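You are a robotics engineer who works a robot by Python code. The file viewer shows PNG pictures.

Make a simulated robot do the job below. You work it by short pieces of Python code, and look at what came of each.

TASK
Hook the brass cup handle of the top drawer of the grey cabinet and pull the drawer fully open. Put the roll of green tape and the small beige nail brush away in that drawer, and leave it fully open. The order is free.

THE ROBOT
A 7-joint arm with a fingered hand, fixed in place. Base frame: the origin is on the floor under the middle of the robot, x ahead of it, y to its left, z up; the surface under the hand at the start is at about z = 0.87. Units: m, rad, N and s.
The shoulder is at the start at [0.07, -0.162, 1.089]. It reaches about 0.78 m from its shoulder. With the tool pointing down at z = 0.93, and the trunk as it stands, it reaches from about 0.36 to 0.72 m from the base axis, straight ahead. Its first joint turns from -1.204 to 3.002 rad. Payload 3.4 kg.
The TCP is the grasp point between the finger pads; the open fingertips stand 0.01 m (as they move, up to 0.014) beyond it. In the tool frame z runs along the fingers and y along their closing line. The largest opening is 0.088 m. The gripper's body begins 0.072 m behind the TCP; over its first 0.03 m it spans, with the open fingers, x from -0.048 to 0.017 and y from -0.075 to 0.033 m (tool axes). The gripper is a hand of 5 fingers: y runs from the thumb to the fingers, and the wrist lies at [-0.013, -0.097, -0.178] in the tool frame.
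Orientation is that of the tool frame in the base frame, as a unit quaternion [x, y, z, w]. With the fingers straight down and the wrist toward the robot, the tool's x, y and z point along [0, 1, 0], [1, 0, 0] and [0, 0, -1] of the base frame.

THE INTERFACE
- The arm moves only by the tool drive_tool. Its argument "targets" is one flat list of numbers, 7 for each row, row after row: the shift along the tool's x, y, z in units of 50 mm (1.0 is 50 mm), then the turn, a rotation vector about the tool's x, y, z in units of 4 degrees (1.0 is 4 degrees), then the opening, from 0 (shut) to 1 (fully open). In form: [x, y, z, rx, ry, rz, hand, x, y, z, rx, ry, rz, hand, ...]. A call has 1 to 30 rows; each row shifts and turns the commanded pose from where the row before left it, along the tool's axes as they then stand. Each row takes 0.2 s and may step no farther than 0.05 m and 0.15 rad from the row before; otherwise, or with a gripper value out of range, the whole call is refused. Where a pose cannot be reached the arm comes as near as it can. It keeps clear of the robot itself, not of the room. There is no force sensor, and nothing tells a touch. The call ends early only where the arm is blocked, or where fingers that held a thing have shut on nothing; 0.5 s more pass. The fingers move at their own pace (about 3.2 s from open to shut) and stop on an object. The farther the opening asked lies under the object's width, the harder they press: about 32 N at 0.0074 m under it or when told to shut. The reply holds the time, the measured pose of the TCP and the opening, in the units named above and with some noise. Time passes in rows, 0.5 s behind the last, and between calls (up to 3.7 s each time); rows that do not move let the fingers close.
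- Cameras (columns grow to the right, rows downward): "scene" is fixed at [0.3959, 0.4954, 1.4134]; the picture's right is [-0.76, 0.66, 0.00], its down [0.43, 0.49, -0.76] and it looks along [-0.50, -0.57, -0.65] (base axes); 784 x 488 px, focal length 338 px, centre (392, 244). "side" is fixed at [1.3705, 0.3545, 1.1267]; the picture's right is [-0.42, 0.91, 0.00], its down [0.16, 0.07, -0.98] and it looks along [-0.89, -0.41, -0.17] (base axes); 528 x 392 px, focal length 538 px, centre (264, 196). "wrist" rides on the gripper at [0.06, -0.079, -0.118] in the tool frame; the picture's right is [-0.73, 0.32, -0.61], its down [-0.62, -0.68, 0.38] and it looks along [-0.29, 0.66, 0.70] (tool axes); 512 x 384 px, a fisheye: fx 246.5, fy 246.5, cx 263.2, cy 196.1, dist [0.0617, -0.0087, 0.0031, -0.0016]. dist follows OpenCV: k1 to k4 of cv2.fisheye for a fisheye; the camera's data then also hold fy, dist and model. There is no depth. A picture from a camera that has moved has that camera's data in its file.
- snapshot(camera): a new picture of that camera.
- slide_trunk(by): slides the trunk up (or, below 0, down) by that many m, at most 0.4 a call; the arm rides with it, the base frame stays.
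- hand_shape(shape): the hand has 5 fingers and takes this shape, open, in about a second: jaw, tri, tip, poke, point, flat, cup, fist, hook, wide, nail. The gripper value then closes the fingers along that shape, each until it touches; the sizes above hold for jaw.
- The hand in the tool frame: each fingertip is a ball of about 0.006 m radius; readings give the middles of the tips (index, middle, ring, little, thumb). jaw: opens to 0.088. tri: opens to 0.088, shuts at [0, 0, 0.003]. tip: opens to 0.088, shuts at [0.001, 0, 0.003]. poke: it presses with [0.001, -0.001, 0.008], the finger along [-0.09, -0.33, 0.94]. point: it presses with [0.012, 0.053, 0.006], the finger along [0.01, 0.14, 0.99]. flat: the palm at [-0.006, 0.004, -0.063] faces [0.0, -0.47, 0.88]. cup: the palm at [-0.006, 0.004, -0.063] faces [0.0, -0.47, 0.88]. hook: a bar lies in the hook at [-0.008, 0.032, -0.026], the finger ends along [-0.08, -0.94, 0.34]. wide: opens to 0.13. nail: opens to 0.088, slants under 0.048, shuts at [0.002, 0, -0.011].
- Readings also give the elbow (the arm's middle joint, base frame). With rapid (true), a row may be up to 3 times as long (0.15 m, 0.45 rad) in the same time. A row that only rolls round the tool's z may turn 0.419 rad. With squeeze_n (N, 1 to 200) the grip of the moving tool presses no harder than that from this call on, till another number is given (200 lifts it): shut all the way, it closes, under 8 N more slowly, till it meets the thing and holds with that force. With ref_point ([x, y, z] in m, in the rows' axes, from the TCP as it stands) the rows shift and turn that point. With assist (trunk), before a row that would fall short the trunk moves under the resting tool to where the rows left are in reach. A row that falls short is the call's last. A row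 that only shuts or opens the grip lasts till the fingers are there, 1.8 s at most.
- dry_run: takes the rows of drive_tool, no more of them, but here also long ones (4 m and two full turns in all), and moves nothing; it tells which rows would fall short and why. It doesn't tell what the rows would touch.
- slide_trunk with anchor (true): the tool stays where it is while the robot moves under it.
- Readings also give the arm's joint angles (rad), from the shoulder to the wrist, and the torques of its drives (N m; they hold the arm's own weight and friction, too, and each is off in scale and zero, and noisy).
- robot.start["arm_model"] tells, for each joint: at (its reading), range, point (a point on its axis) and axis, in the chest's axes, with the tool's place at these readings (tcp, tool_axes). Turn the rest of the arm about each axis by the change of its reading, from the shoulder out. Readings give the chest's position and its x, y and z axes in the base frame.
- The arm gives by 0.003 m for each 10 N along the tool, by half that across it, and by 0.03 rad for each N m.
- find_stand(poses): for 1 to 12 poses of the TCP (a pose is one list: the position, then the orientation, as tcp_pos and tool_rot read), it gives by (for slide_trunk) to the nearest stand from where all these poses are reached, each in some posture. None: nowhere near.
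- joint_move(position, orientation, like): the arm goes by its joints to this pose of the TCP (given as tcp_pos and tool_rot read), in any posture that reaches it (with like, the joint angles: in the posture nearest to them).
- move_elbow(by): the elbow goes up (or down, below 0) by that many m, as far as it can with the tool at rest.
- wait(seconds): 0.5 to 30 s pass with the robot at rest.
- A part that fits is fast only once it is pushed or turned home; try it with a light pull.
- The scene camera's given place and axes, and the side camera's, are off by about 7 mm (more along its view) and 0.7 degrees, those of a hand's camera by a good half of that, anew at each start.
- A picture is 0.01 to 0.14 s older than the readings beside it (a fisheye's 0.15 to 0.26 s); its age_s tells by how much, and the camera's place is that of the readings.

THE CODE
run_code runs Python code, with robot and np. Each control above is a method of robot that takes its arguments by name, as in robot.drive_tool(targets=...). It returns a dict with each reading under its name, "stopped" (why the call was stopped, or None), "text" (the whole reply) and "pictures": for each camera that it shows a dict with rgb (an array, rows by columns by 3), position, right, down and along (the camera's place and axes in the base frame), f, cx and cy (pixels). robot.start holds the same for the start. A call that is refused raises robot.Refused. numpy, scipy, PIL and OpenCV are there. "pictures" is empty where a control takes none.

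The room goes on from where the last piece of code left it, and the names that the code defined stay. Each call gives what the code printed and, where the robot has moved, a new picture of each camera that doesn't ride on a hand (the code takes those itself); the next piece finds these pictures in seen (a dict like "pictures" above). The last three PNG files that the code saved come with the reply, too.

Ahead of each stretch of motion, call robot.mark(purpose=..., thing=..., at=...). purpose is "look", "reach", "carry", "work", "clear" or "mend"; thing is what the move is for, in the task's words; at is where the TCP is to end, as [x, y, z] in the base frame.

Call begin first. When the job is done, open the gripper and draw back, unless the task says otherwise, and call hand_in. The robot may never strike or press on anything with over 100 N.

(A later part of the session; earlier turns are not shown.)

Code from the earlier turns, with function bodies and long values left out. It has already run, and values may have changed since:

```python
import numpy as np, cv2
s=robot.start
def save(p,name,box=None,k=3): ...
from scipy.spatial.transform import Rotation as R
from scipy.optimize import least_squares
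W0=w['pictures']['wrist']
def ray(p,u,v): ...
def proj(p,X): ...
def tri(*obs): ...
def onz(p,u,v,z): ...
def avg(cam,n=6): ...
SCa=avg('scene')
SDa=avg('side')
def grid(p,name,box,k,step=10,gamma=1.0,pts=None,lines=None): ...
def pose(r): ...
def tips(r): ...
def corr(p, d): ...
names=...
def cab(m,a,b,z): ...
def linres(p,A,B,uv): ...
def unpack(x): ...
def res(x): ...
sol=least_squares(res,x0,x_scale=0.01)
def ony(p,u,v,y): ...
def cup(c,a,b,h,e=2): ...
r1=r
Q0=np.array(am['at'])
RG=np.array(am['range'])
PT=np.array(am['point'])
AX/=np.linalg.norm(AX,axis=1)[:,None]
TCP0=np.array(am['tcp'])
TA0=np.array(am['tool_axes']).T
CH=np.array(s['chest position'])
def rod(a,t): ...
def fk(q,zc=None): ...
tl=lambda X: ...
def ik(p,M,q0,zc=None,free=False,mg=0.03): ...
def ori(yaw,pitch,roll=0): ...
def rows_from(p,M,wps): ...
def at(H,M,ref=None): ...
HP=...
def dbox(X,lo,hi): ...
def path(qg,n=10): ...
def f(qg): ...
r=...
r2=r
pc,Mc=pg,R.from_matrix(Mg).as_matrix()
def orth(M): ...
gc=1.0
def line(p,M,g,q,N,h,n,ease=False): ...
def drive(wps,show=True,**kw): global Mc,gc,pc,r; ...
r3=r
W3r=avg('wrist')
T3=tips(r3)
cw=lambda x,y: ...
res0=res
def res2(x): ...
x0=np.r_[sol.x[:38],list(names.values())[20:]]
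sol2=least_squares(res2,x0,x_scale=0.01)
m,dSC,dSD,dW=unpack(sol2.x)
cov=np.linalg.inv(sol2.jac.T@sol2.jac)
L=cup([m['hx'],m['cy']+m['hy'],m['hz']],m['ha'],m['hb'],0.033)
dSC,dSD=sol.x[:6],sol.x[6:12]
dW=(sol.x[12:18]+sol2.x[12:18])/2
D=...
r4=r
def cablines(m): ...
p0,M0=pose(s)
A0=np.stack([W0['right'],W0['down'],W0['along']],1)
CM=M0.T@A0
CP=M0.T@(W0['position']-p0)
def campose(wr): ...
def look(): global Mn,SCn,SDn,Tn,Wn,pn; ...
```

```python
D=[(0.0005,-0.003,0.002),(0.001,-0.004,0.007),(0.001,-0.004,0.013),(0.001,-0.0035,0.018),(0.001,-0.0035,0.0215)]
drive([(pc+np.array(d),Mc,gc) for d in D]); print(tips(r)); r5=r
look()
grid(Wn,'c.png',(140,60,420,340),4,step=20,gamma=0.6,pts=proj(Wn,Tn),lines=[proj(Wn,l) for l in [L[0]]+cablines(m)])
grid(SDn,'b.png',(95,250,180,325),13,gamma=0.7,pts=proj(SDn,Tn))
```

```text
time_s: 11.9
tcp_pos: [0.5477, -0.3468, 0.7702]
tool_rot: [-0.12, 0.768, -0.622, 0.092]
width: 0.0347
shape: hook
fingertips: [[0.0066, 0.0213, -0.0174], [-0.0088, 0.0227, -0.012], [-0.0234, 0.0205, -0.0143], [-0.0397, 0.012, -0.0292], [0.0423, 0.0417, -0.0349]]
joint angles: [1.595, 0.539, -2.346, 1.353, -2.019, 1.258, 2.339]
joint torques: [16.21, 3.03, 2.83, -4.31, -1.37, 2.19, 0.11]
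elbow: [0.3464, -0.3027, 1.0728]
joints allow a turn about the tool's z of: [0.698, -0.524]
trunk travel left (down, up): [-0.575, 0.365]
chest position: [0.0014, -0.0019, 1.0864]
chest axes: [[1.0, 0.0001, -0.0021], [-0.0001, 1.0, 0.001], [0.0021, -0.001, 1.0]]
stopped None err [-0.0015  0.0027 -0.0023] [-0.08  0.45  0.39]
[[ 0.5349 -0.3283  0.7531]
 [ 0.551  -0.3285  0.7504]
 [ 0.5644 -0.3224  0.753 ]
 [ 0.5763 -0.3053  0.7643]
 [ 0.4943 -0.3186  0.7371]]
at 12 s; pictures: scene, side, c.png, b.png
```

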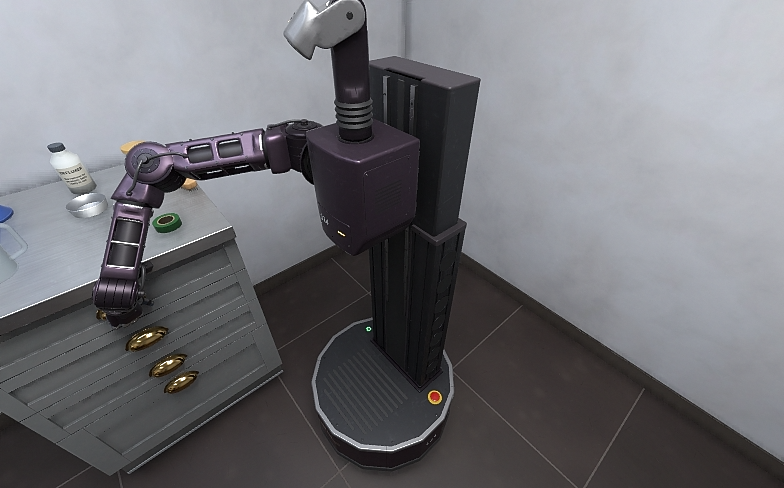

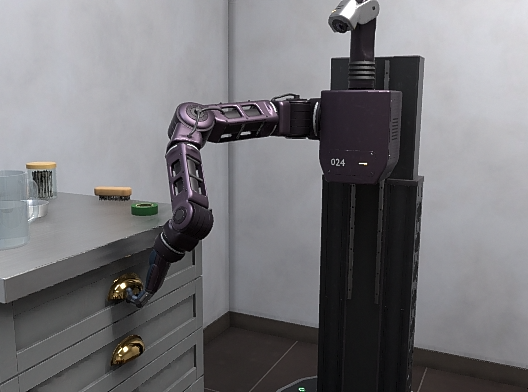

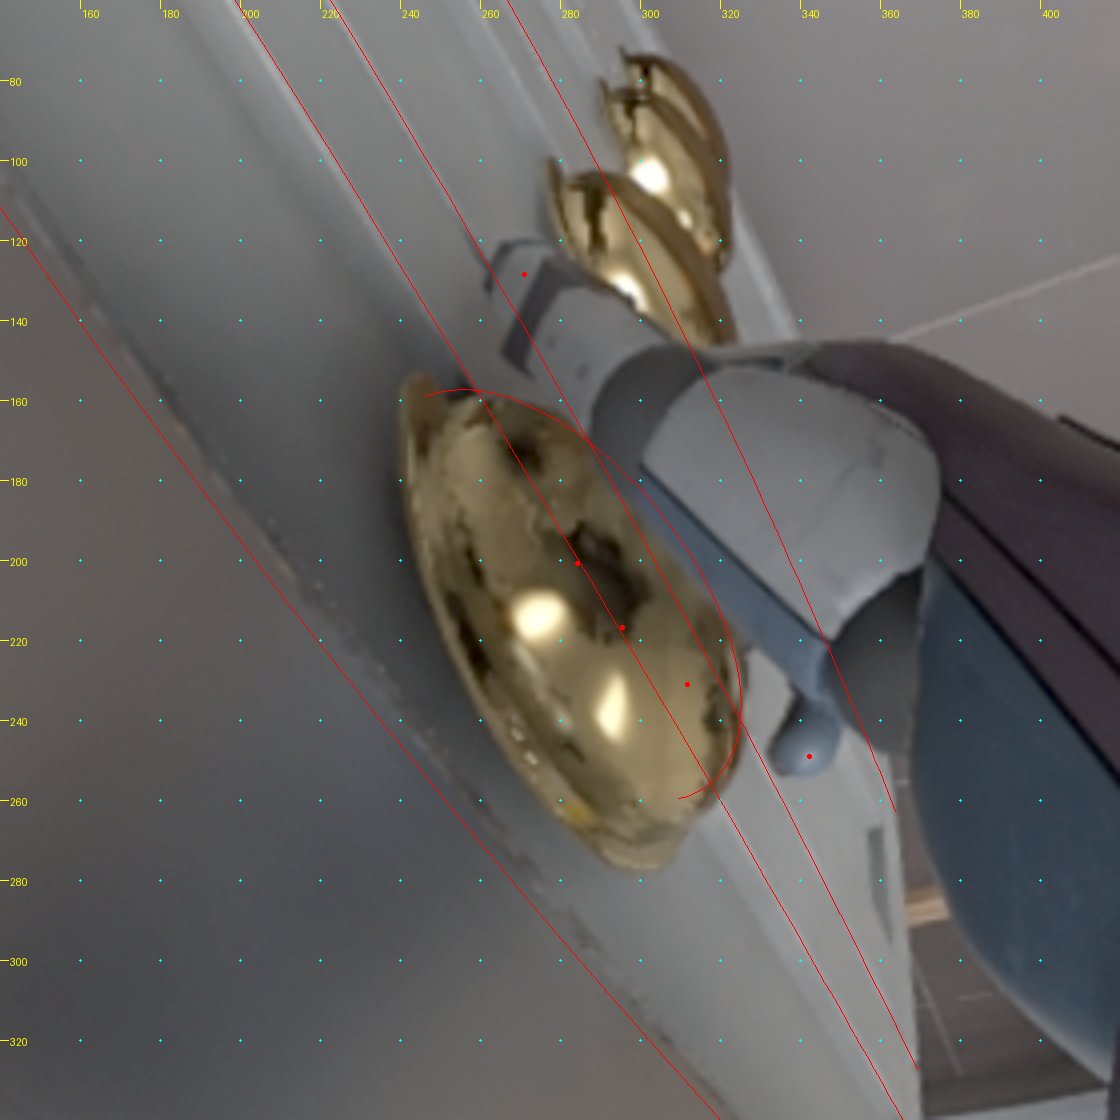

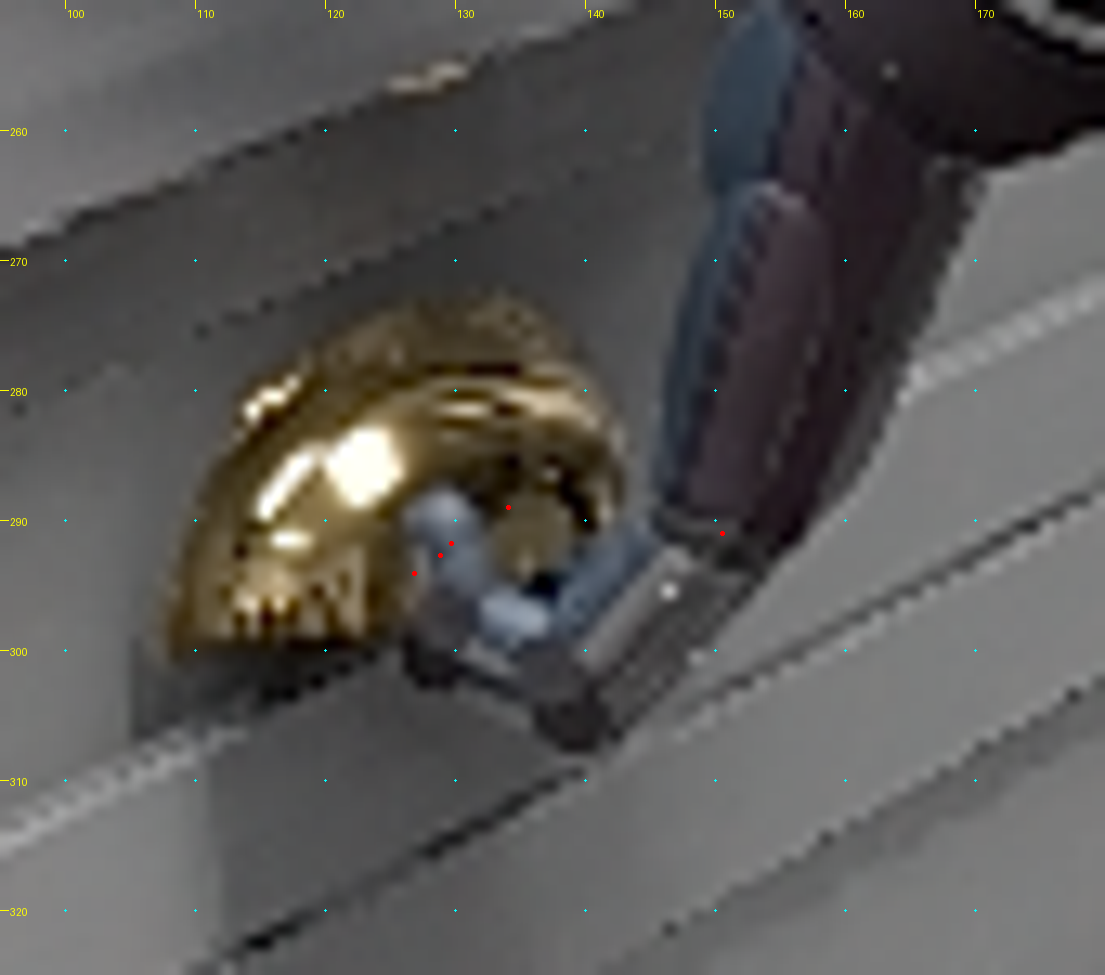

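```python
def frames(q):
    M=np.eye(3); t=CH.copy(); P=[];A=[];F=[]
    for i in range(7):
        P.append(M@PT[i]+t);A.append(M@AX[i])
        Ri=rod(AX[i],q[i]-Q0[i]); t=t+M@(PT[i]-Ri@PT[i]); M=M@Ri; F.append((M.copy(),t.copy()))
    return np.array(P),np.array(A),F
def jac(q,X0,link=6):
    P,A,F=frames(q); X=F[link][0]@X0+F[link][1]
    J=np.cross(A,X-P).T; J[:,link+1:]=0; return J
def greg(q):
    return np.stack([9.81*jac(q,X,l)[2] for X,l in ((PT[3],2),(PT[5],4),(TCP0+TA0@np.array([-0.008,-0.04,-0.10]),6))],1)
FREE=[s,r1,r2,r3,r4]
def force(rr,ref=np.array([-0.009,0.022,-0.015])):
    A=np.vstack([greg(x['joint angles']) for x in FREE]); b=np.concatenate([x['joint torques'] for x in FREE]); w=np.tile([1,1,1,1.5,4,4,6],len(FREE))
    ms=np.linalg.lstsq(np.c_[A,np.tile(np.eye(7),(len(FREE),1))]*w[:,None],b*w,rcond=None)[0]
    q=rr['joint angles']; d=np.array(rr['joint torques'])-greg(q)@ms[:3]-ms[3:]
    J=jac(q,TCP0+TA0@ref); F=np.linalg.lstsq(-J.T*w[:7,None],d*w[:7],rcond=None)[0]
    return F.round(1),(d+J.T@F).round(2)
for x in FREE+[r5]: print(force(x))
HK=np.array([-0.009,0.0215,-0.0145])
H0=pc+Mc@HK; print(H0)
from scipy.interpolate import PchipInterpolator
pu=np.array([(0,17,-12,0),(.1,16,-12.5,0),(.2,16,-15,-1),(.25,17,-17.5,-2.5),(.3,18,-21,-5),(.35,19,-25.5,-8),(.4,20,-31,-12),(.45,22,-38,-16)])
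PO=PchipInterpolator(pu[:,0],pu[:,1:])
def pullpose(d,dz=-0.001):
    M=ori(*PO(d)); return at(H0+np.array([0,d,dz]),M),M,gc
print(robot.dry_run(targets=rows_from(pc,Mc,[pullpose(d) for d in np.arange(0.025,0.451,0.025)]))['text'])
```

```text
(array([ 0.4,  0. , -0.4]), array([ 0.05,  0.04,  0.07,  0.07, -0.03, -0.01, -0.05]))
(array([0.3, 0.3, 0.2]), array([ 0.09, -0.12,  0.06, -0.02, -0.01,  0.01, -0.04]))
(array([-0.8, -0.4,  0.6]), array([-0.39,  0.14,  0.33,  0.02,  0.02, -0.02,  0.01]))
(array([ 0.3, -0.4, -0.2]), array([ 0.11,  0.  , -0.03, -0.11,  0.03, -0.01,  0.06]))
(array([ 0.3,  0.2, -0.5]), array([ 0.19,  0.15, -0.12,  0.06,  0.02, -0.02,  0.02]))
(array([ 0.6,  5.7, -7.9]), array([-0.25, -0.5 ,  0.08, -0.36,  0.03,  0.04,  0.17]))
[ 0.5523 -0.329   0.7544]
every row is in reach
fingertips at the last pose, as now bent (base frame): [[0.537, 0.117, 0.75], [0.554, 0.12, 0.751], [0.565, 0.126, 0.758], [0.573, 0.136, 0.776], [0.498, 0.128, 0.735]]
at 12 s; pictures: scene, side
```

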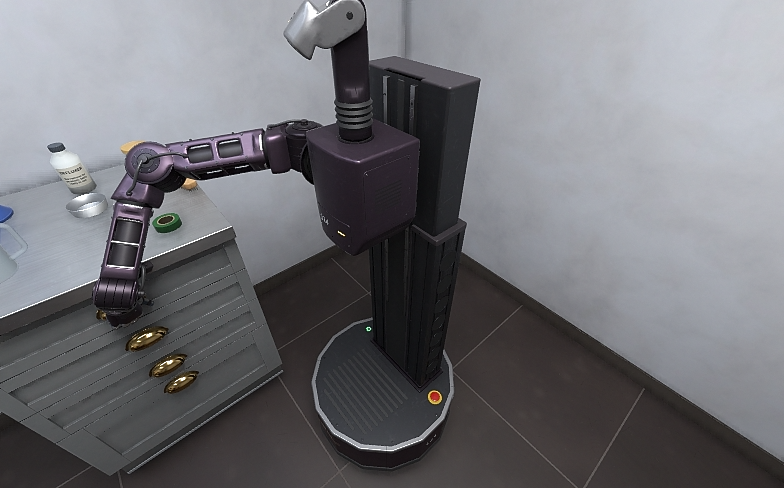

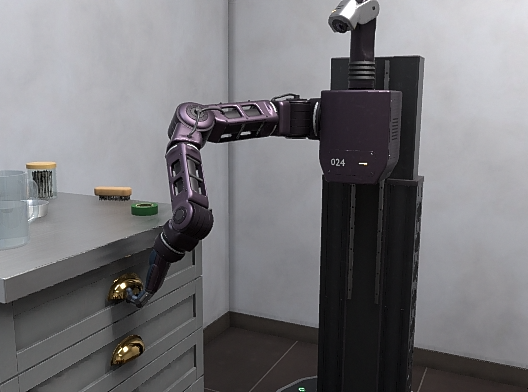

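```python
robot.mark(purpose='work',thing='top drawer, by its brass cup handle',at=[float(v) for v in pullpose(0.35)[0]])
drive([pullpose(d) for d in (0.003,0.008,0.014,0.022,0.031,0.04,0.05)]); print(tips(r),force(r))
def show2():
    look()
    c=proj(SDn,Tn[1]).astype(int)
    grid(Wn,'c.png',(140,60,420,340),3,step=20,gamma=0.6,pts=proj(Wn,Tn))
    grid(SDn,'b.png',(c[0]-50,c[1]-50,c[0]+50,c[1]+30),9,gamma=0.7,pts=proj(SDn,Tn))
show2()
```

```text
time_s: 13.8
tcp_pos: [0.548, -0.2994, 0.7693]
tool_rot: [-0.113, 0.766, -0.627, 0.086]
width: 0.0335
shape: hook
fingertips: [[0.0066, 0.0213, -0.0174], [-0.0088, 0.0227, -0.012], [-0.024, 0.0195, -0.017], [-0.0397, 0.012, -0.0292], [0.041, 0.0411, -0.0352]]
joint angles: [1.571, 0.44, -2.306, 1.337, -1.988, 1.344, 2.402]
joint torques: [15.94, -0.76, 5.67, -1.74, -0.76, 0.35, -0.03]
elbow: [0.3605, -0.2761, 1.0671]
joints allow a turn about the tool's z of: [0.524, -0.524]
trunk travel left (down, up): [-0.575, 0.365]
chest position: [0.0015, -0.0022, 1.0868]
chest axes: [[1.0, 0.0001, -0.002], [-0.0001, 1.0, 0.0021], [0.002, -0.0021, 1.0]]
stopped None err [-0.0009  0.0001 -0.0021] [-0.8   0.36  0.01]
[[ 0.5355 -0.2809  0.752 ]
 [ 0.5517 -0.2814  0.7494]
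 [ 0.5651 -0.273   0.7533]
 [ 0.5773 -0.2585  0.763 ]
 [ 0.4963 -0.2701  0.7364]] (array([-1.4, -3.4, -4.3]), array([ 0.18,  0.19,  0.27, -0.29,  0.09, -0.03,  0.02]))
at 14 s; pictures: scene, side, c.png, b.png
```

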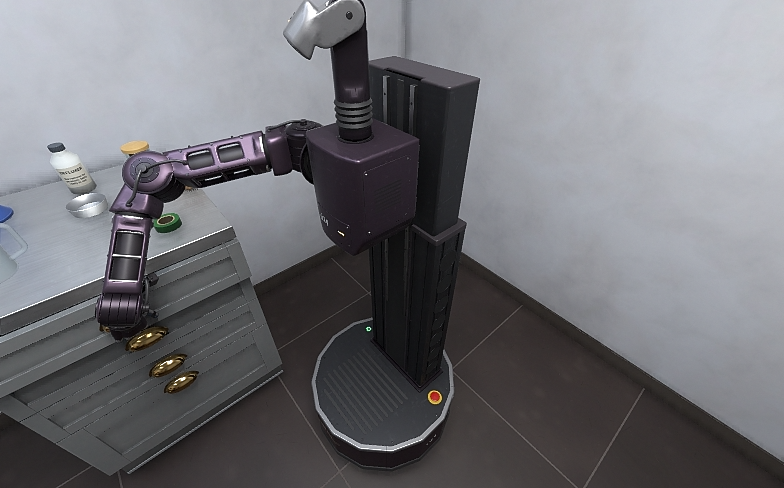

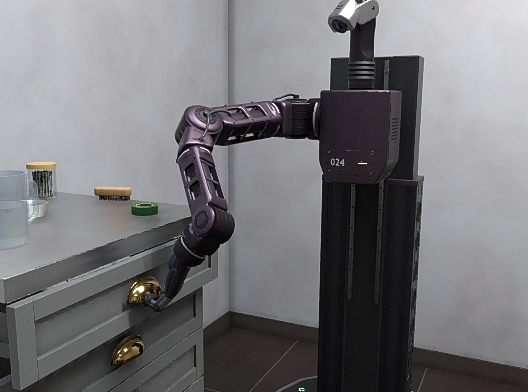

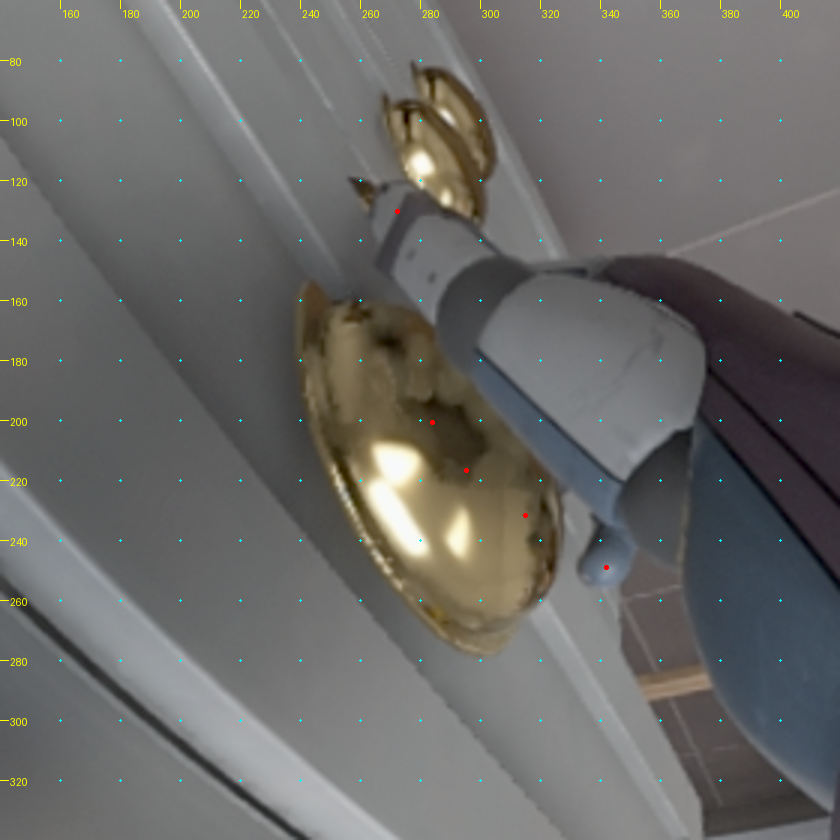

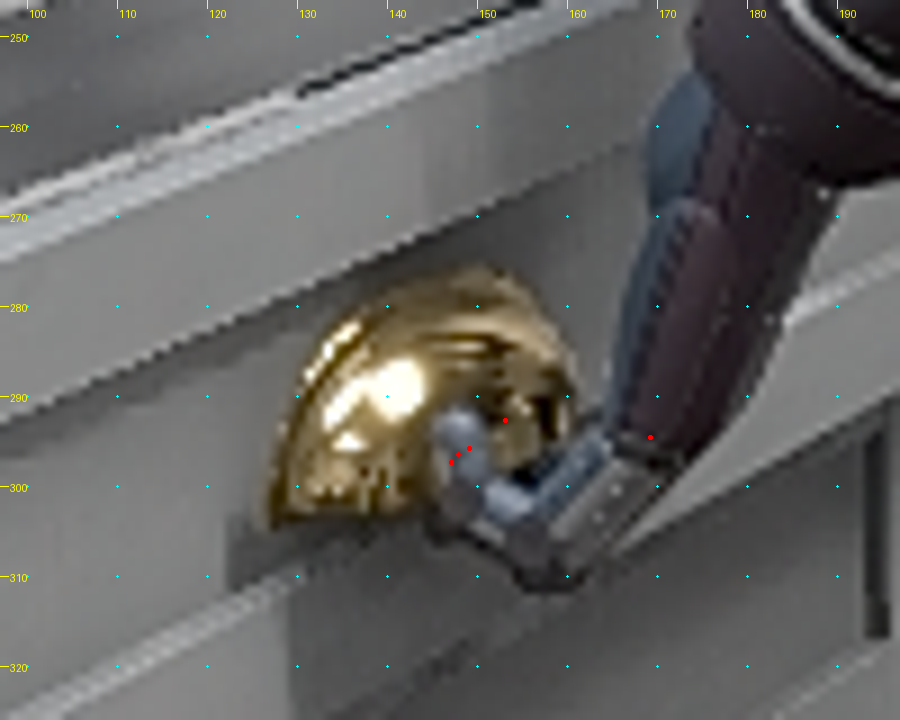

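```python
drive([pullpose(d) for d in (0.058,0.07,0.083,0.096,0.109,0.122,0.135,0.147,0.159,0.17)],show=False); dcur=0.17
print(force(r),r['fingertips'],r['joint angles'])
while r['stopped'] is None and force(r)[0][1]>-11 and dcur<0.24:
    drive([pullpose(dcur+e) for e in (0.008,0.016,0.024)],show=False); dcur+=0.024
    print(dcur,force(r),r['fingertips'],r['joint angles'])
show2()
```

```text
stopped None err [-0.0005 -0.0012 -0.0023] [-0.77  0.33  0.28]
(array([-4.4, -3.5, -4.9]), array([ 0.23, -0.12, -0.05, -0.67,  0.16, -0.04,  0.08])) [[0.0066, 0.0213, -0.0174], [-0.0088, 0.0227, -0.012], [-0.0232, 0.0196, -0.0155], [-0.0401, 0.0121, -0.0284], [0.041, 0.0411, -0.0352]] [1.543, 0.159, -2.278, 1.22, -1.836, 1.415, 2.489]
stopped None err [ 0.0008 -0.0029 -0.0026] [-0.62  0.45  0.09]
0.194 (array([-1.8, -4.6, -5.5]), array([-0.14, -0.29,  0.28, -0.87,  0.13,  0.01,  0.14])) [[0.0066, 0.0213, -0.0174], [-0.0088, 0.0227, -0.012], [-0.0234, 0.0192, -0.0161], [-0.038, 0.0133, -0.0286], [0.0433, 0.0395, -0.0339]] [1.529, 0.113, -2.253, 1.178, -1.82, 1.429, 2.489]
stopped None err [-0.0002 -0.0009 -0.0017] [-1.11  0.56  0.01]
0.218 (array([-1.7, -4.4, -4.6]), array([ 0.2 ,  0.46,  0.48, -0.34,  0.11, -0.04,  0.18])) [[0.0066, 0.0213, -0.0174], [-0.0088, 0.0227, -0.012], [-0.0234, 0.0192, -0.0161], [-0.0389, 0.0131, -0.0285], [0.042, 0.0406, -0.0341]] [1.525, 0.042, -2.265, 1.126, -1.773, 1.428, 2.494]
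stopped None err [-0.0002 -0.0015 -0.003 ] [-1.46  0.74 -0.34]
0.242 (array([ 2.1, -4.6, -9. ]), array([ 0.28,  0.19,  0.02, -0.33,  0.1 , -0.04,  0.25])) [[0.0066, 0.0213, -0.0174], [-0.0088, 0.0227, -0.012], [-0.0233, 0.02, -0.0158], [-0.0389, 0.0131, -0.0285], [0.04, 0.0411, -0.036]] [1.517, -0.002, -2.246, 1.1, -1.766, 1.435, 2.499]
at 20 s; pictures: scene, side, c.png, b.png
```

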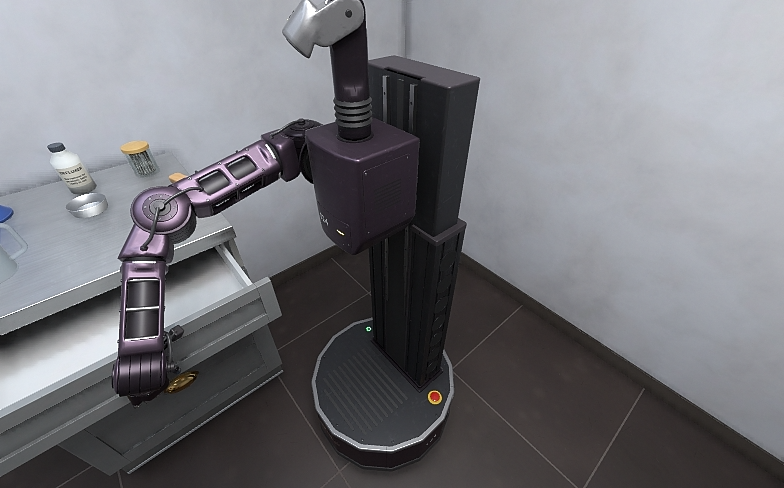

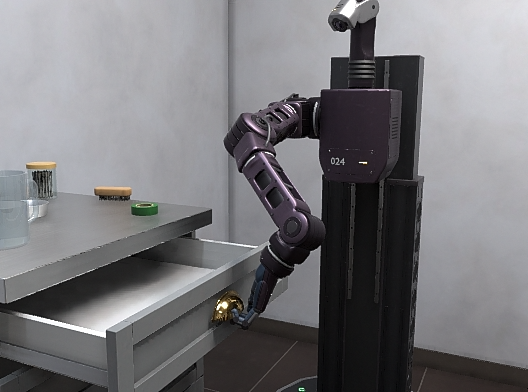

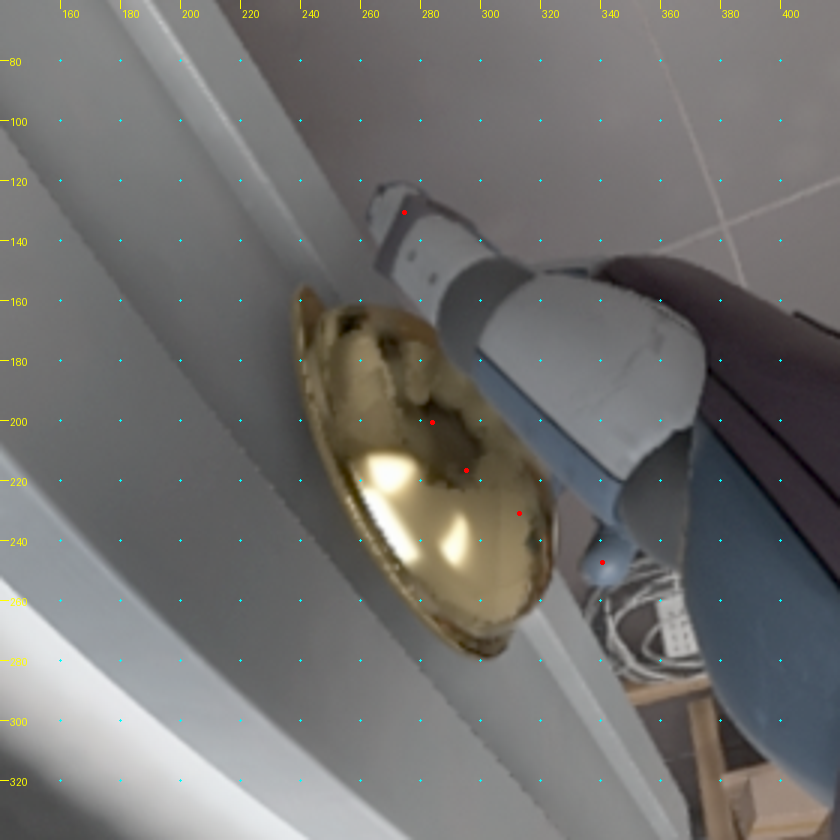

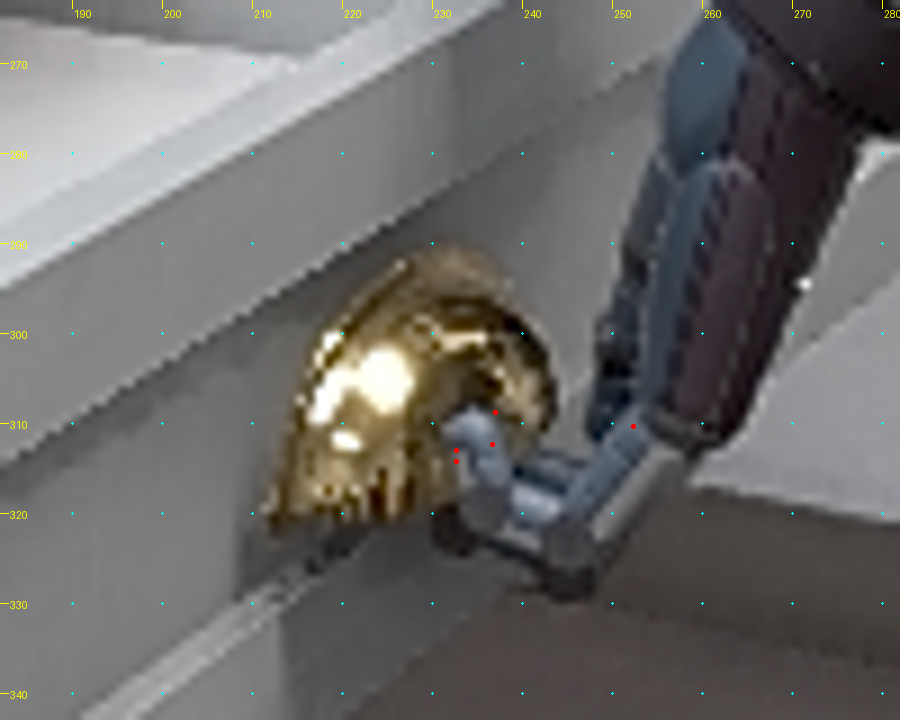

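```python
dzf=lambda d:float(np.interp(d,[0.242,0.266,0.45],[-0.001,-0.0025,-0.006]))
while r['stopped'] is None and force(r)[0][1]>-11 and np.linalg.norm(force(r)[0])<18 and dcur<0.33:
    drive([pullpose(dcur+e,dzf(dcur+e)) for e in (0.008,0.016,0.024)],show=False); dcur+=0.024
    print(dcur,force(r),r['fingertips'],r['joint angles'])
show2()
```

```text
stopped None err [-0.0001 -0.0017 -0.0021] [-1.3   0.5  -0.11]
0.266 (array([ 0.6, -4.7, -5.8]), array([-0.03,  0.14,  0.44, -0.5 ,  0.09, -0.01,  0.14])) [[0.0066, 0.0213, -0.0174], [-0.0088, 0.0227, -0.012], [-0.0227, 0.0187, -0.0156], [-0.0381, 0.0127, -0.0289], [0.0418, 0.0401, -0.0351]] [1.501, -0.052, -2.227, 1.054, -1.766, 1.433, 2.505]
stopped None err [-0.0006 -0.0018 -0.0031] [-1.57  0.62 -0.22]
0.29000000000000004 (array([-1.5, -5.8, -6. ]), array([ 0.48,  0.65,  0.36, -0.29,  0.16, -0.07,  0.19])) [[0.0066, 0.0213, -0.0174], [-0.0088, 0.0227, -0.012], [-0.0227, 0.0187, -0.0156], [-0.0388, 0.012, -0.029], [0.0409, 0.041, -0.0351]] [1.485, -0.101, -2.208, 1.004, -1.763, 1.431, 2.501]
stopped None err [-0.0012 -0.0016 -0.0021] [-1.47  0.46 -0.24]
0.31400000000000006 (array([-1.5, -5.2, -6.1]), array([ 0.4 ,  0.53,  0.27, -0.19,  0.12, -0.06,  0.22])) [[0.0066, 0.0213, -0.0174], [-0.0088, 0.0227, -0.012], [-0.0227, 0.0187, -0.0156], [-0.0384, 0.0129, -0.0288], [0.0421, 0.0403, -0.0353]] [1.473, -0.143, -2.19, 0.965, -1.766, 1.419, 2.508]
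stopped None err [ 0.0007 -0.002  -0.0022] [-1.57  0.67 -0.01]
0.3380000000000001 (array([-1.2, -5.5, -8.8]), array([ 0.1 , -0.11, -0.17, -0.28,  0.05, -0.01,  0.18])) [[0.0066, 0.0213, -0.0174], [-0.0088, 0.0227, -0.012], [-0.0224, 0.0197, -0.0163], [-0.0384, 0.0129, -0.0288], [0.0421, 0.0403, -0.0353]] [1.447, -0.18, -2.135, 0.916, -1.799, 1.428, 2.492]
at 24 s; pictures: scene, side, c.png, b.png
```

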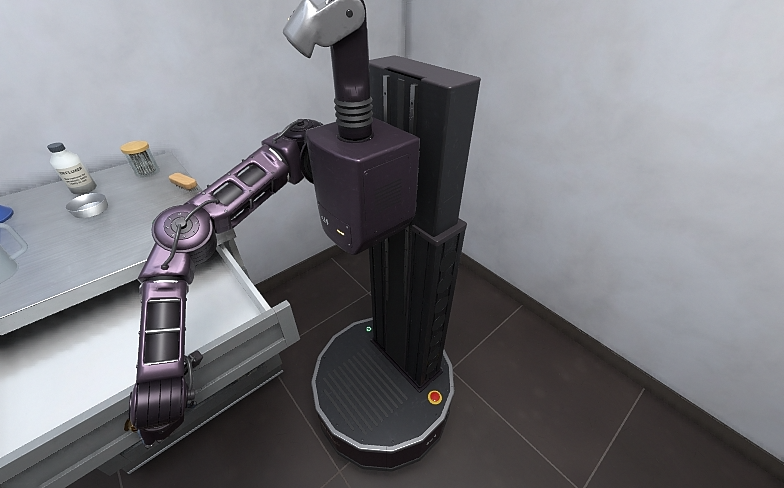

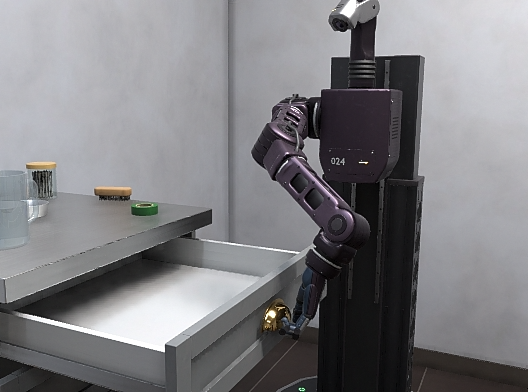

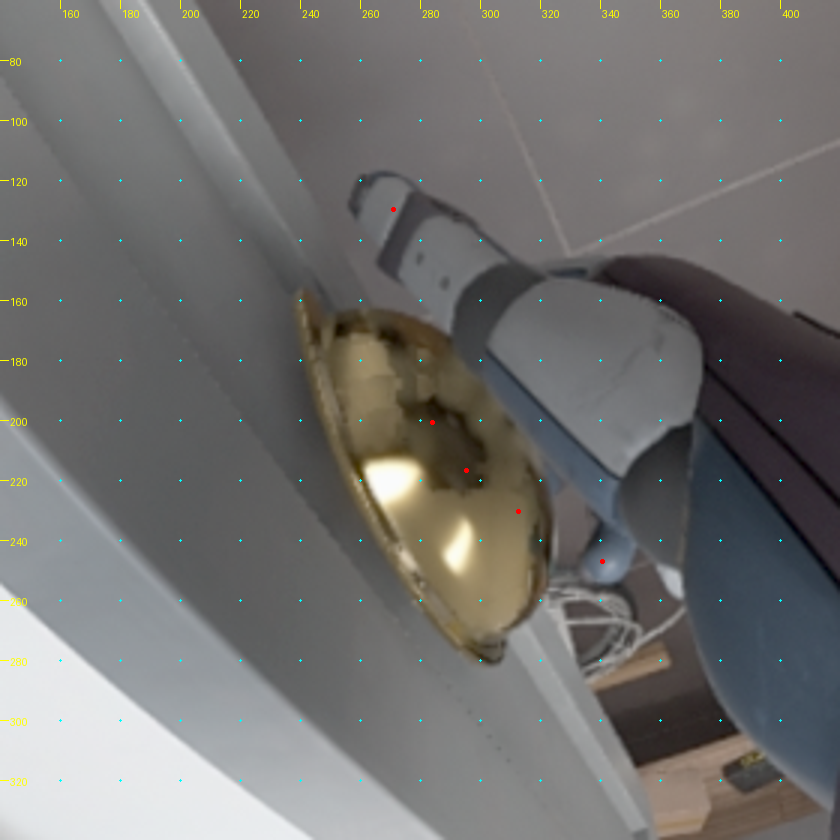

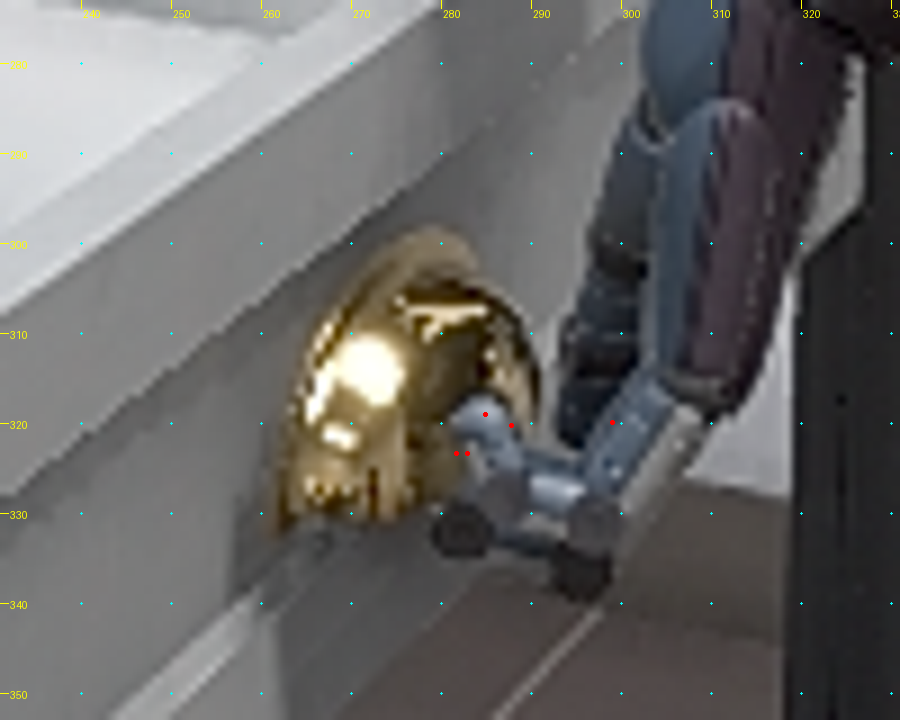

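```python
dzf=lambda d:float(np.interp(d,[0.338,0.36,0.45],[-0.0039,-0.005,-0.0075]))
while r['stopped'] is None and force(r)[0][1]>-10 and np.linalg.norm(force(r)[0])<17 and dcur<0.39:
    drive([pullpose(dcur+e,dzf(dcur+e)) for e in (0.007,0.014,0.02)],show=False); dcur+=0.02
    print(dcur,force(r),r['fingertips'],r['joint angles'])
show2()
```

```text
stopped None err [ 0.0013 -0.002  -0.0002] [-1.48  0.67 -0.42]
0.3580000000000001 (array([ 0. , -5.6, -7.1]), array([-0.3 , -0.  ,  0.74, -0.37, -0.  ,  0.02,  0.24])) [[0.0066, 0.0213, -0.0174], [-0.0088, 0.0227, -0.012], [-0.023, 0.0199, -0.0146], [-0.0384, 0.0129, -0.0288], [0.0421, 0.0403, -0.0353]] [1.419, -0.213, -2.084, 0.869, -1.838, 1.431, 2.485]
stopped None err [ 0.0017 -0.0026 -0.0008] [-1.8   1.09 -0.64]
0.3780000000000001 (array([-1.2, -5.9, -7.7]), array([ 0.22,  0.16,  0.34, -0.51,  0.12, -0.03,  0.25])) [[0.0066, 0.0213, -0.0174], [-0.0088, 0.0227, -0.012], [-0.023, 0.0199, -0.0146], [-0.0391, 0.0134, -0.0281], [0.0427, 0.0401, -0.0351]] [1.395, -0.246, -2.033, 0.819, -1.876, 1.431, 2.471]
stopped None err [ 0.0009 -0.0009 -0.0025] [-1.8   0.94 -0.46]
0.39800000000000013 (array([-0.4, -7.1, -7. ]), array([ 0.43,  0.41,  0.16, -0.14,  0.12, -0.05,  0.18])) [[0.0066, 0.0213, -0.0174], [-0.0088, 0.0227, -0.012], [-0.0241, 0.0197, -0.0138], [-0.0391, 0.0121, -0.029], [0.0392, 0.0407, -0.0357]] [1.356, -0.276, -1.957, 0.775, -1.955, 1.433, 2.459]
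at 27 s; pictures: scene, side, c.png, b.png
```

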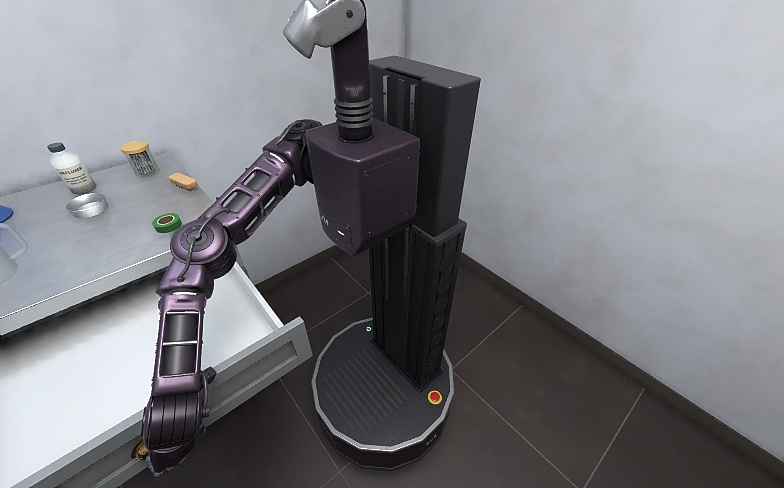

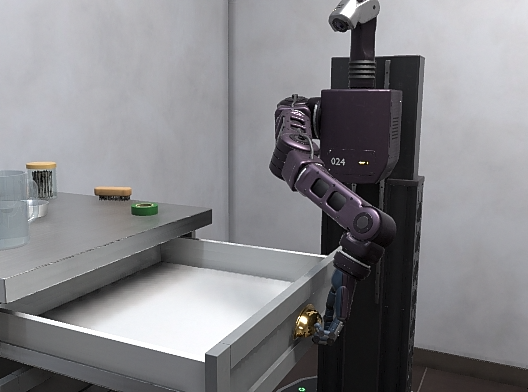

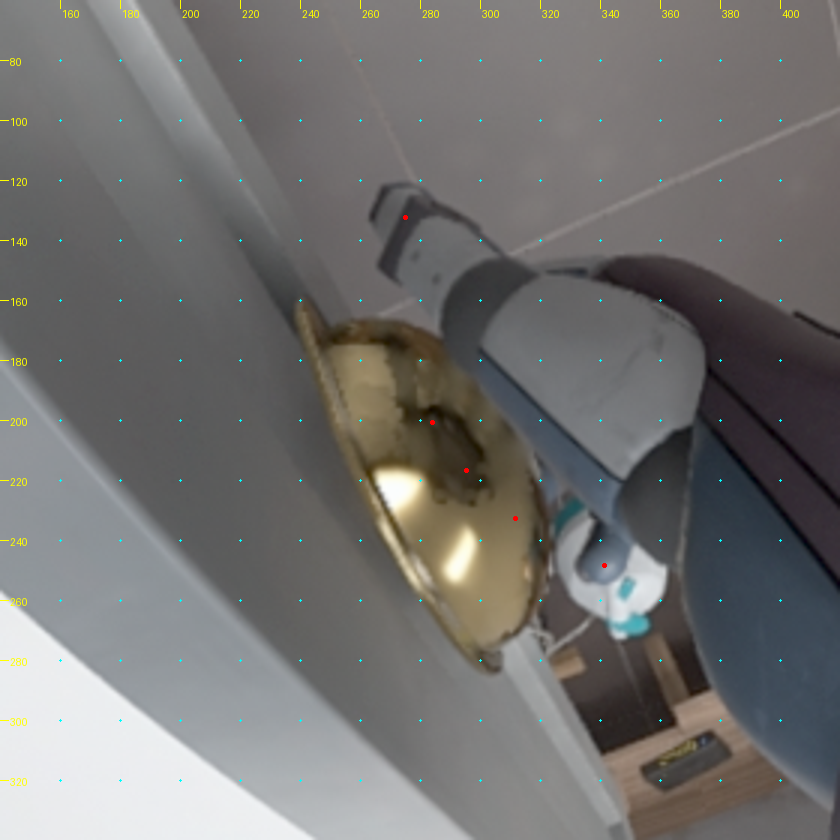

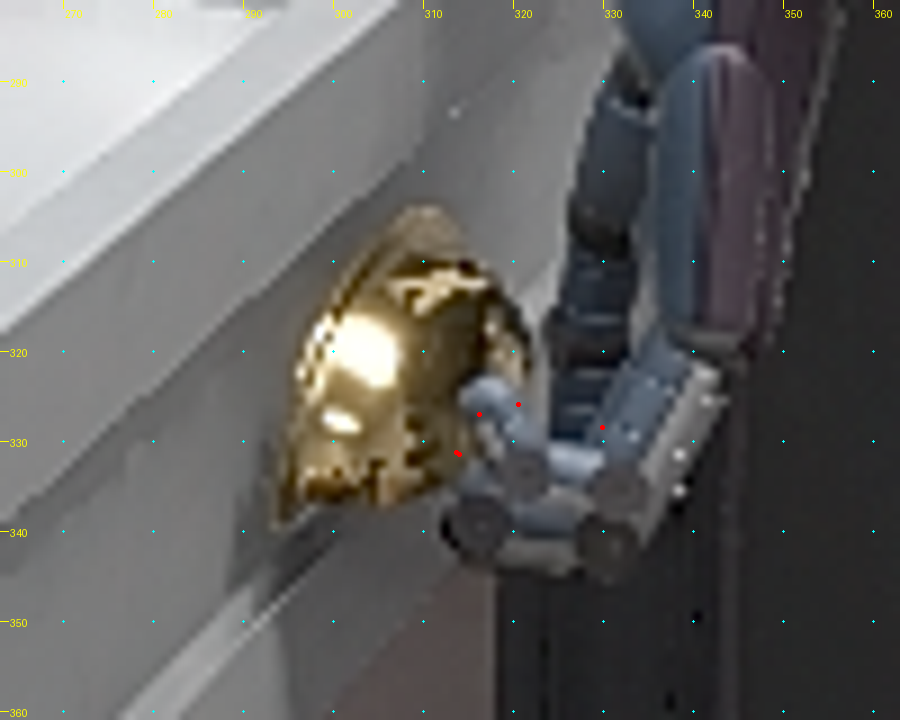

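```python
grid(SDn,'b.png',(0,200,350,392),4,step=20,gamma=0.55)
grid(Wn,'c.png',(0,0,512,384),2,step=20,gamma=0.7)
print(ony(SDn,293.5,339,0.05),onz(SDn,293.5,339,0.748))
def onx(p,u,v,x):
    o,d=ray(p,u,v); return (o+d*(x-o[0])/d[0]).round(4)
print(onx(SDn,293.5,339,0.601)-[0.601,-0.3369,0.7481])
zc=r['chest position'][2]; x0=np.r_[np.clip(r['joint angles'],RG[:,0]+.03,RG[:,1]-.03),np.radians([20,-31,-12])]
for d in (0.4,0.425,0.45,0.475,0.5,0.525):
    H=H0+[0,d,-0.006]
    def f(x):
        M=ori(*(x[7:]*57.3));a,B,P=fk(x[:7],zc)
        return np.r_[(a+B@HK-H)*2000,R.from_matrix(M.T@B).as_rotvec()*400,(x[7:]*57.3-[17,0,0])/[6,12,8]]
    lo=np.r_[RG[:,0]+.02,-1,-1.2,-1];hi=np.r_[RG[:,1]-.02,1.8,1,1]
    so=least_squares(f,x0,bounds=(lo,hi),max_nfev=400);x0=so.x
    M=ori(*(so.x[7:]*57.3))
    print(d,round(so.cost,2),(so.x[7:]*57.3).round(),so.x[:7].round(2)); print(((np.vstack([r['fingertips'],HP[4:6]])-HK)@M.T).round(3).tolist())
```

```text
[0.6062 0.05   0.7494] [0.6035 0.0489 0.748 ]
[ 0.      0.3848 -0.0013]
0.4 3.07 [ 21. -27.  -8.] [ 1.37 -0.38 -2.11  0.59 -1.77  1.39  2.35]
[[-0.016, -0.003, -0.001], [0.001, -0.002, -0.002], [0.014, 0.004, 0.003], [0.023, 0.019, 0.018], [-0.053, 0.009, -0.015], [-0.105, 0.022, 0.132], [-0.03, 0.054, 0.103]]
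0.425 4.51 [ 21. -32. -10.] [ 1.32 -0.38 -1.91  0.57 -1.94  1.39  2.34]
[[-0.015, -0.003, -0.001], [0.001, -0.001, -0.002], [0.014, 0.004, 0.004], [0.022, 0.017, 0.02], [-0.053, 0.009, -0.015], [-0.107, 0.009, 0.132], [-0.032, 0.044, 0.107]]
0.45 6.4 [ 20. -38. -13.] [ 1.25 -0.38 -1.68  0.58 -2.16  1.39  2.33]
[[-0.015, -0.003, -0.002], [0.001, -0.001, -0.002], [0.014, 0.004, 0.004], [0.022, 0.016, 0.022], [-0.053, 0.01, -0.015], [-0.11, -0.004, 0.13], [-0.034, 0.034, 0.11]]
0.475 8.89 [ 19. -44. -16.] [ 1.22 -0.38 -1.57  0.59 -2.23  1.34  2.34]
[[-0.015, -0.003, -0.002], [0.001, -0.001, -0.002], [0.014, 0.003, 0.005], [0.021, 0.014, 0.024], [-0.053, 0.011, -0.014], [-0.111, -0.019, 0.127], [-0.036, 0.022, 0.112]]
0.5 11.87 [ 18. -51. -19.] [ 1.23 -0.38 -1.57  0.61 -2.18  1.24  2.37]
[[-0.015, -0.003, -0.003], [0.001, -0.001, -0.003], [0.014, 0.003, 0.005], [0.021, 0.011, 0.025], [-0.053, 0.012, -0.013], [-0.112, -0.035, 0.123], [-0.037, 0.008, 0.114]]
0.525 15.39 [ 16. -58. -21.] [ 1.19 -0.38 -1.48  0.61 -2.23  1.16  2.36]
[[-0.015, -0.003, -0.003], [0.001, -0.0, -0.003], [0.014, 0.002, 0.006], [0.021, 0.008, 0.027], [-0.053, 0.013, -0.012], [-0.112, -0.052, 0.117], [-0.038, -0.007, 0.114]]
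at 27 s; pictures: b.png, c.png
```

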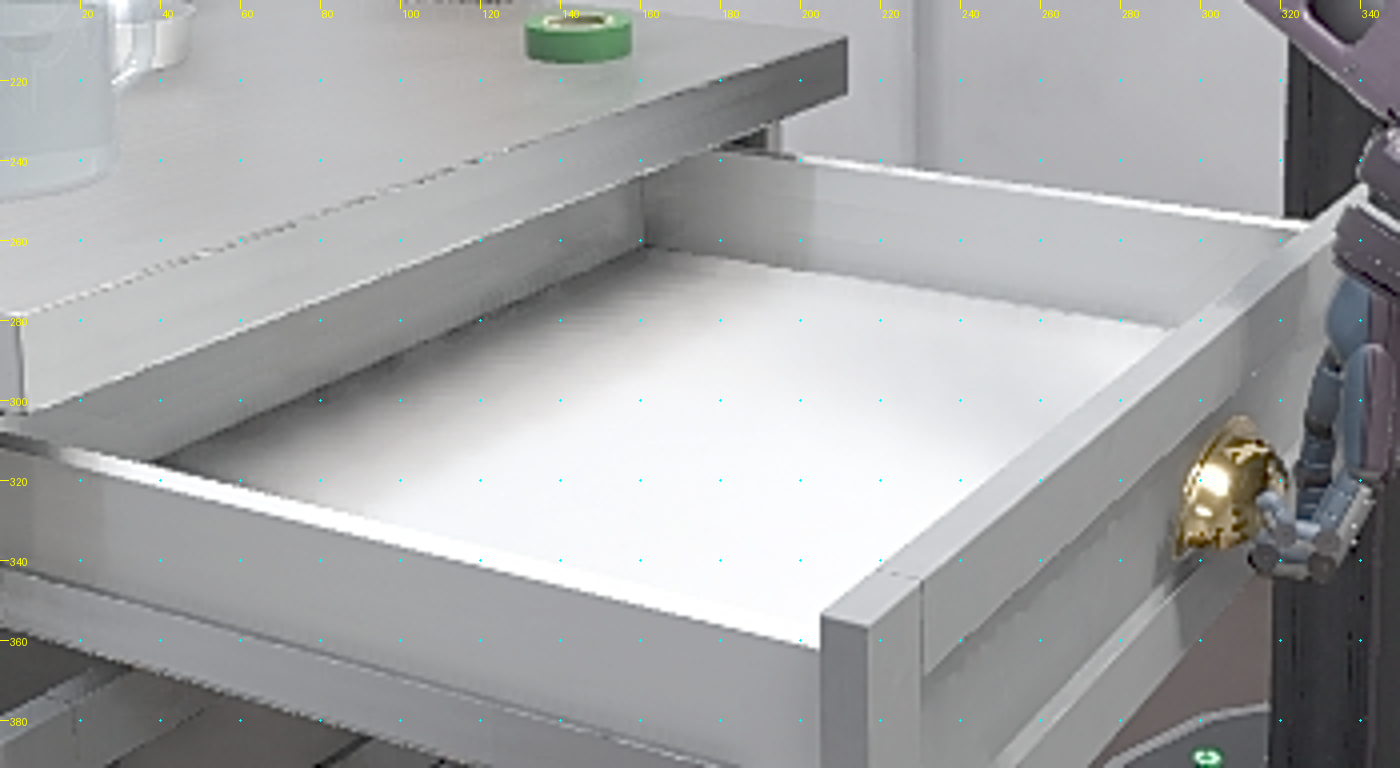

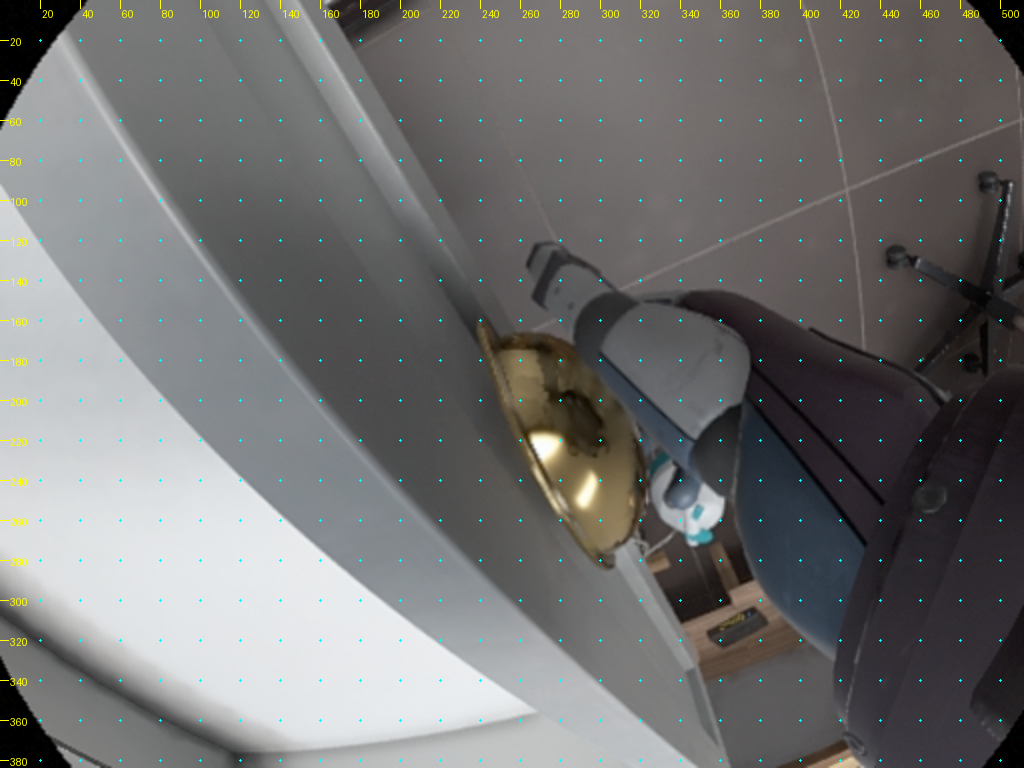

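```python
print('back corner',onx(SDn,161,261.5,0.29))
pu=np.array([(.398,*PO(.398)),(.425,20,-33.5,-13),(.45,20,-38,-15),(.475,19,-44,-17),(.5,18,-51,-19)])
PO=PchipInterpolator(pu[:,0],pu[:,1:])
gf=lambda d:0.85 if d<0.40 else (0.77 if d<0.44 else 0.69)
dzf=lambda d:float(np.interp(d,[0.398,0.41,0.44,0.45,0.5],[-0.006,-0.0085,-0.009,-0.012,-0.0135]))
def pp(d):
    a,b,_=pullpose(d,dzf(d)); return a,b,gf(d)
print(robot.dry_run(targets=rows_from(pc,Mc,[pp(d) for d in np.arange(0.41,0.501,0.01)]))['text'])
while r['stopped'] is None and force(r)[0][1]>-11 and np.linalg.norm(force(r)[0])<17 and dcur<0.425:
    drive([pp(dcur+e) for e in (0.005,0.011,0.017)],show=False); dcur+=0.017
    print(dcur,force(r),r['fingertips'],r['joint angles'])
show2()
```

```text
back corner [ 0.29   -0.4375  0.7288]
every row is in reach
fingertips at the last pose, as now bent (base frame): [[0.537, 0.168, 0.737], [0.554, 0.171, 0.738], [0.566, 0.174, 0.746], [0.574, 0.183, 0.766], [0.5, 0.184, 0.727]]
stopped None err [-0.0005 -0.0007 -0.0012] [-0.58  0.46 -0.72]
0.41500000000000015 (array([-4.5, -4.7, -4.5]), array([-0.07,  0.02, -0.23,  0.27, -0.04,  0.01, -0.18])) [[0.0054, 0.0152, -0.0221], [-0.0073, 0.0155, -0.0178], [-0.0232, 0.018, -0.0148], [-0.0384, 0.0087, -0.0319], [0.0433, 0.0411, -0.0357]] [1.319, -0.311, -1.888, 0.707, -2.011, 1.419, 2.436]
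stopped None err [-0.001  -0.0014 -0.0008] [-0.68  0.44 -0.65]
0.43200000000000016 (array([-4.3, -5.3, -4.8]), array([-0.49, -0.93, -0.48, -0.31, -0.1 ,  0.04, -0.33])) [[0.0054, 0.0152, -0.0221], [-0.0073, 0.0155, -0.0178], [-0.0227, 0.0179, -0.0141], [-0.0384, 0.0087, -0.0319], [0.0416, 0.0405, -0.0358]] [1.307, -0.354, -1.876, 0.648, -2.009, 1.386, 2.419]
at 29 s; pictures: scene, side, c.png, b.png
```

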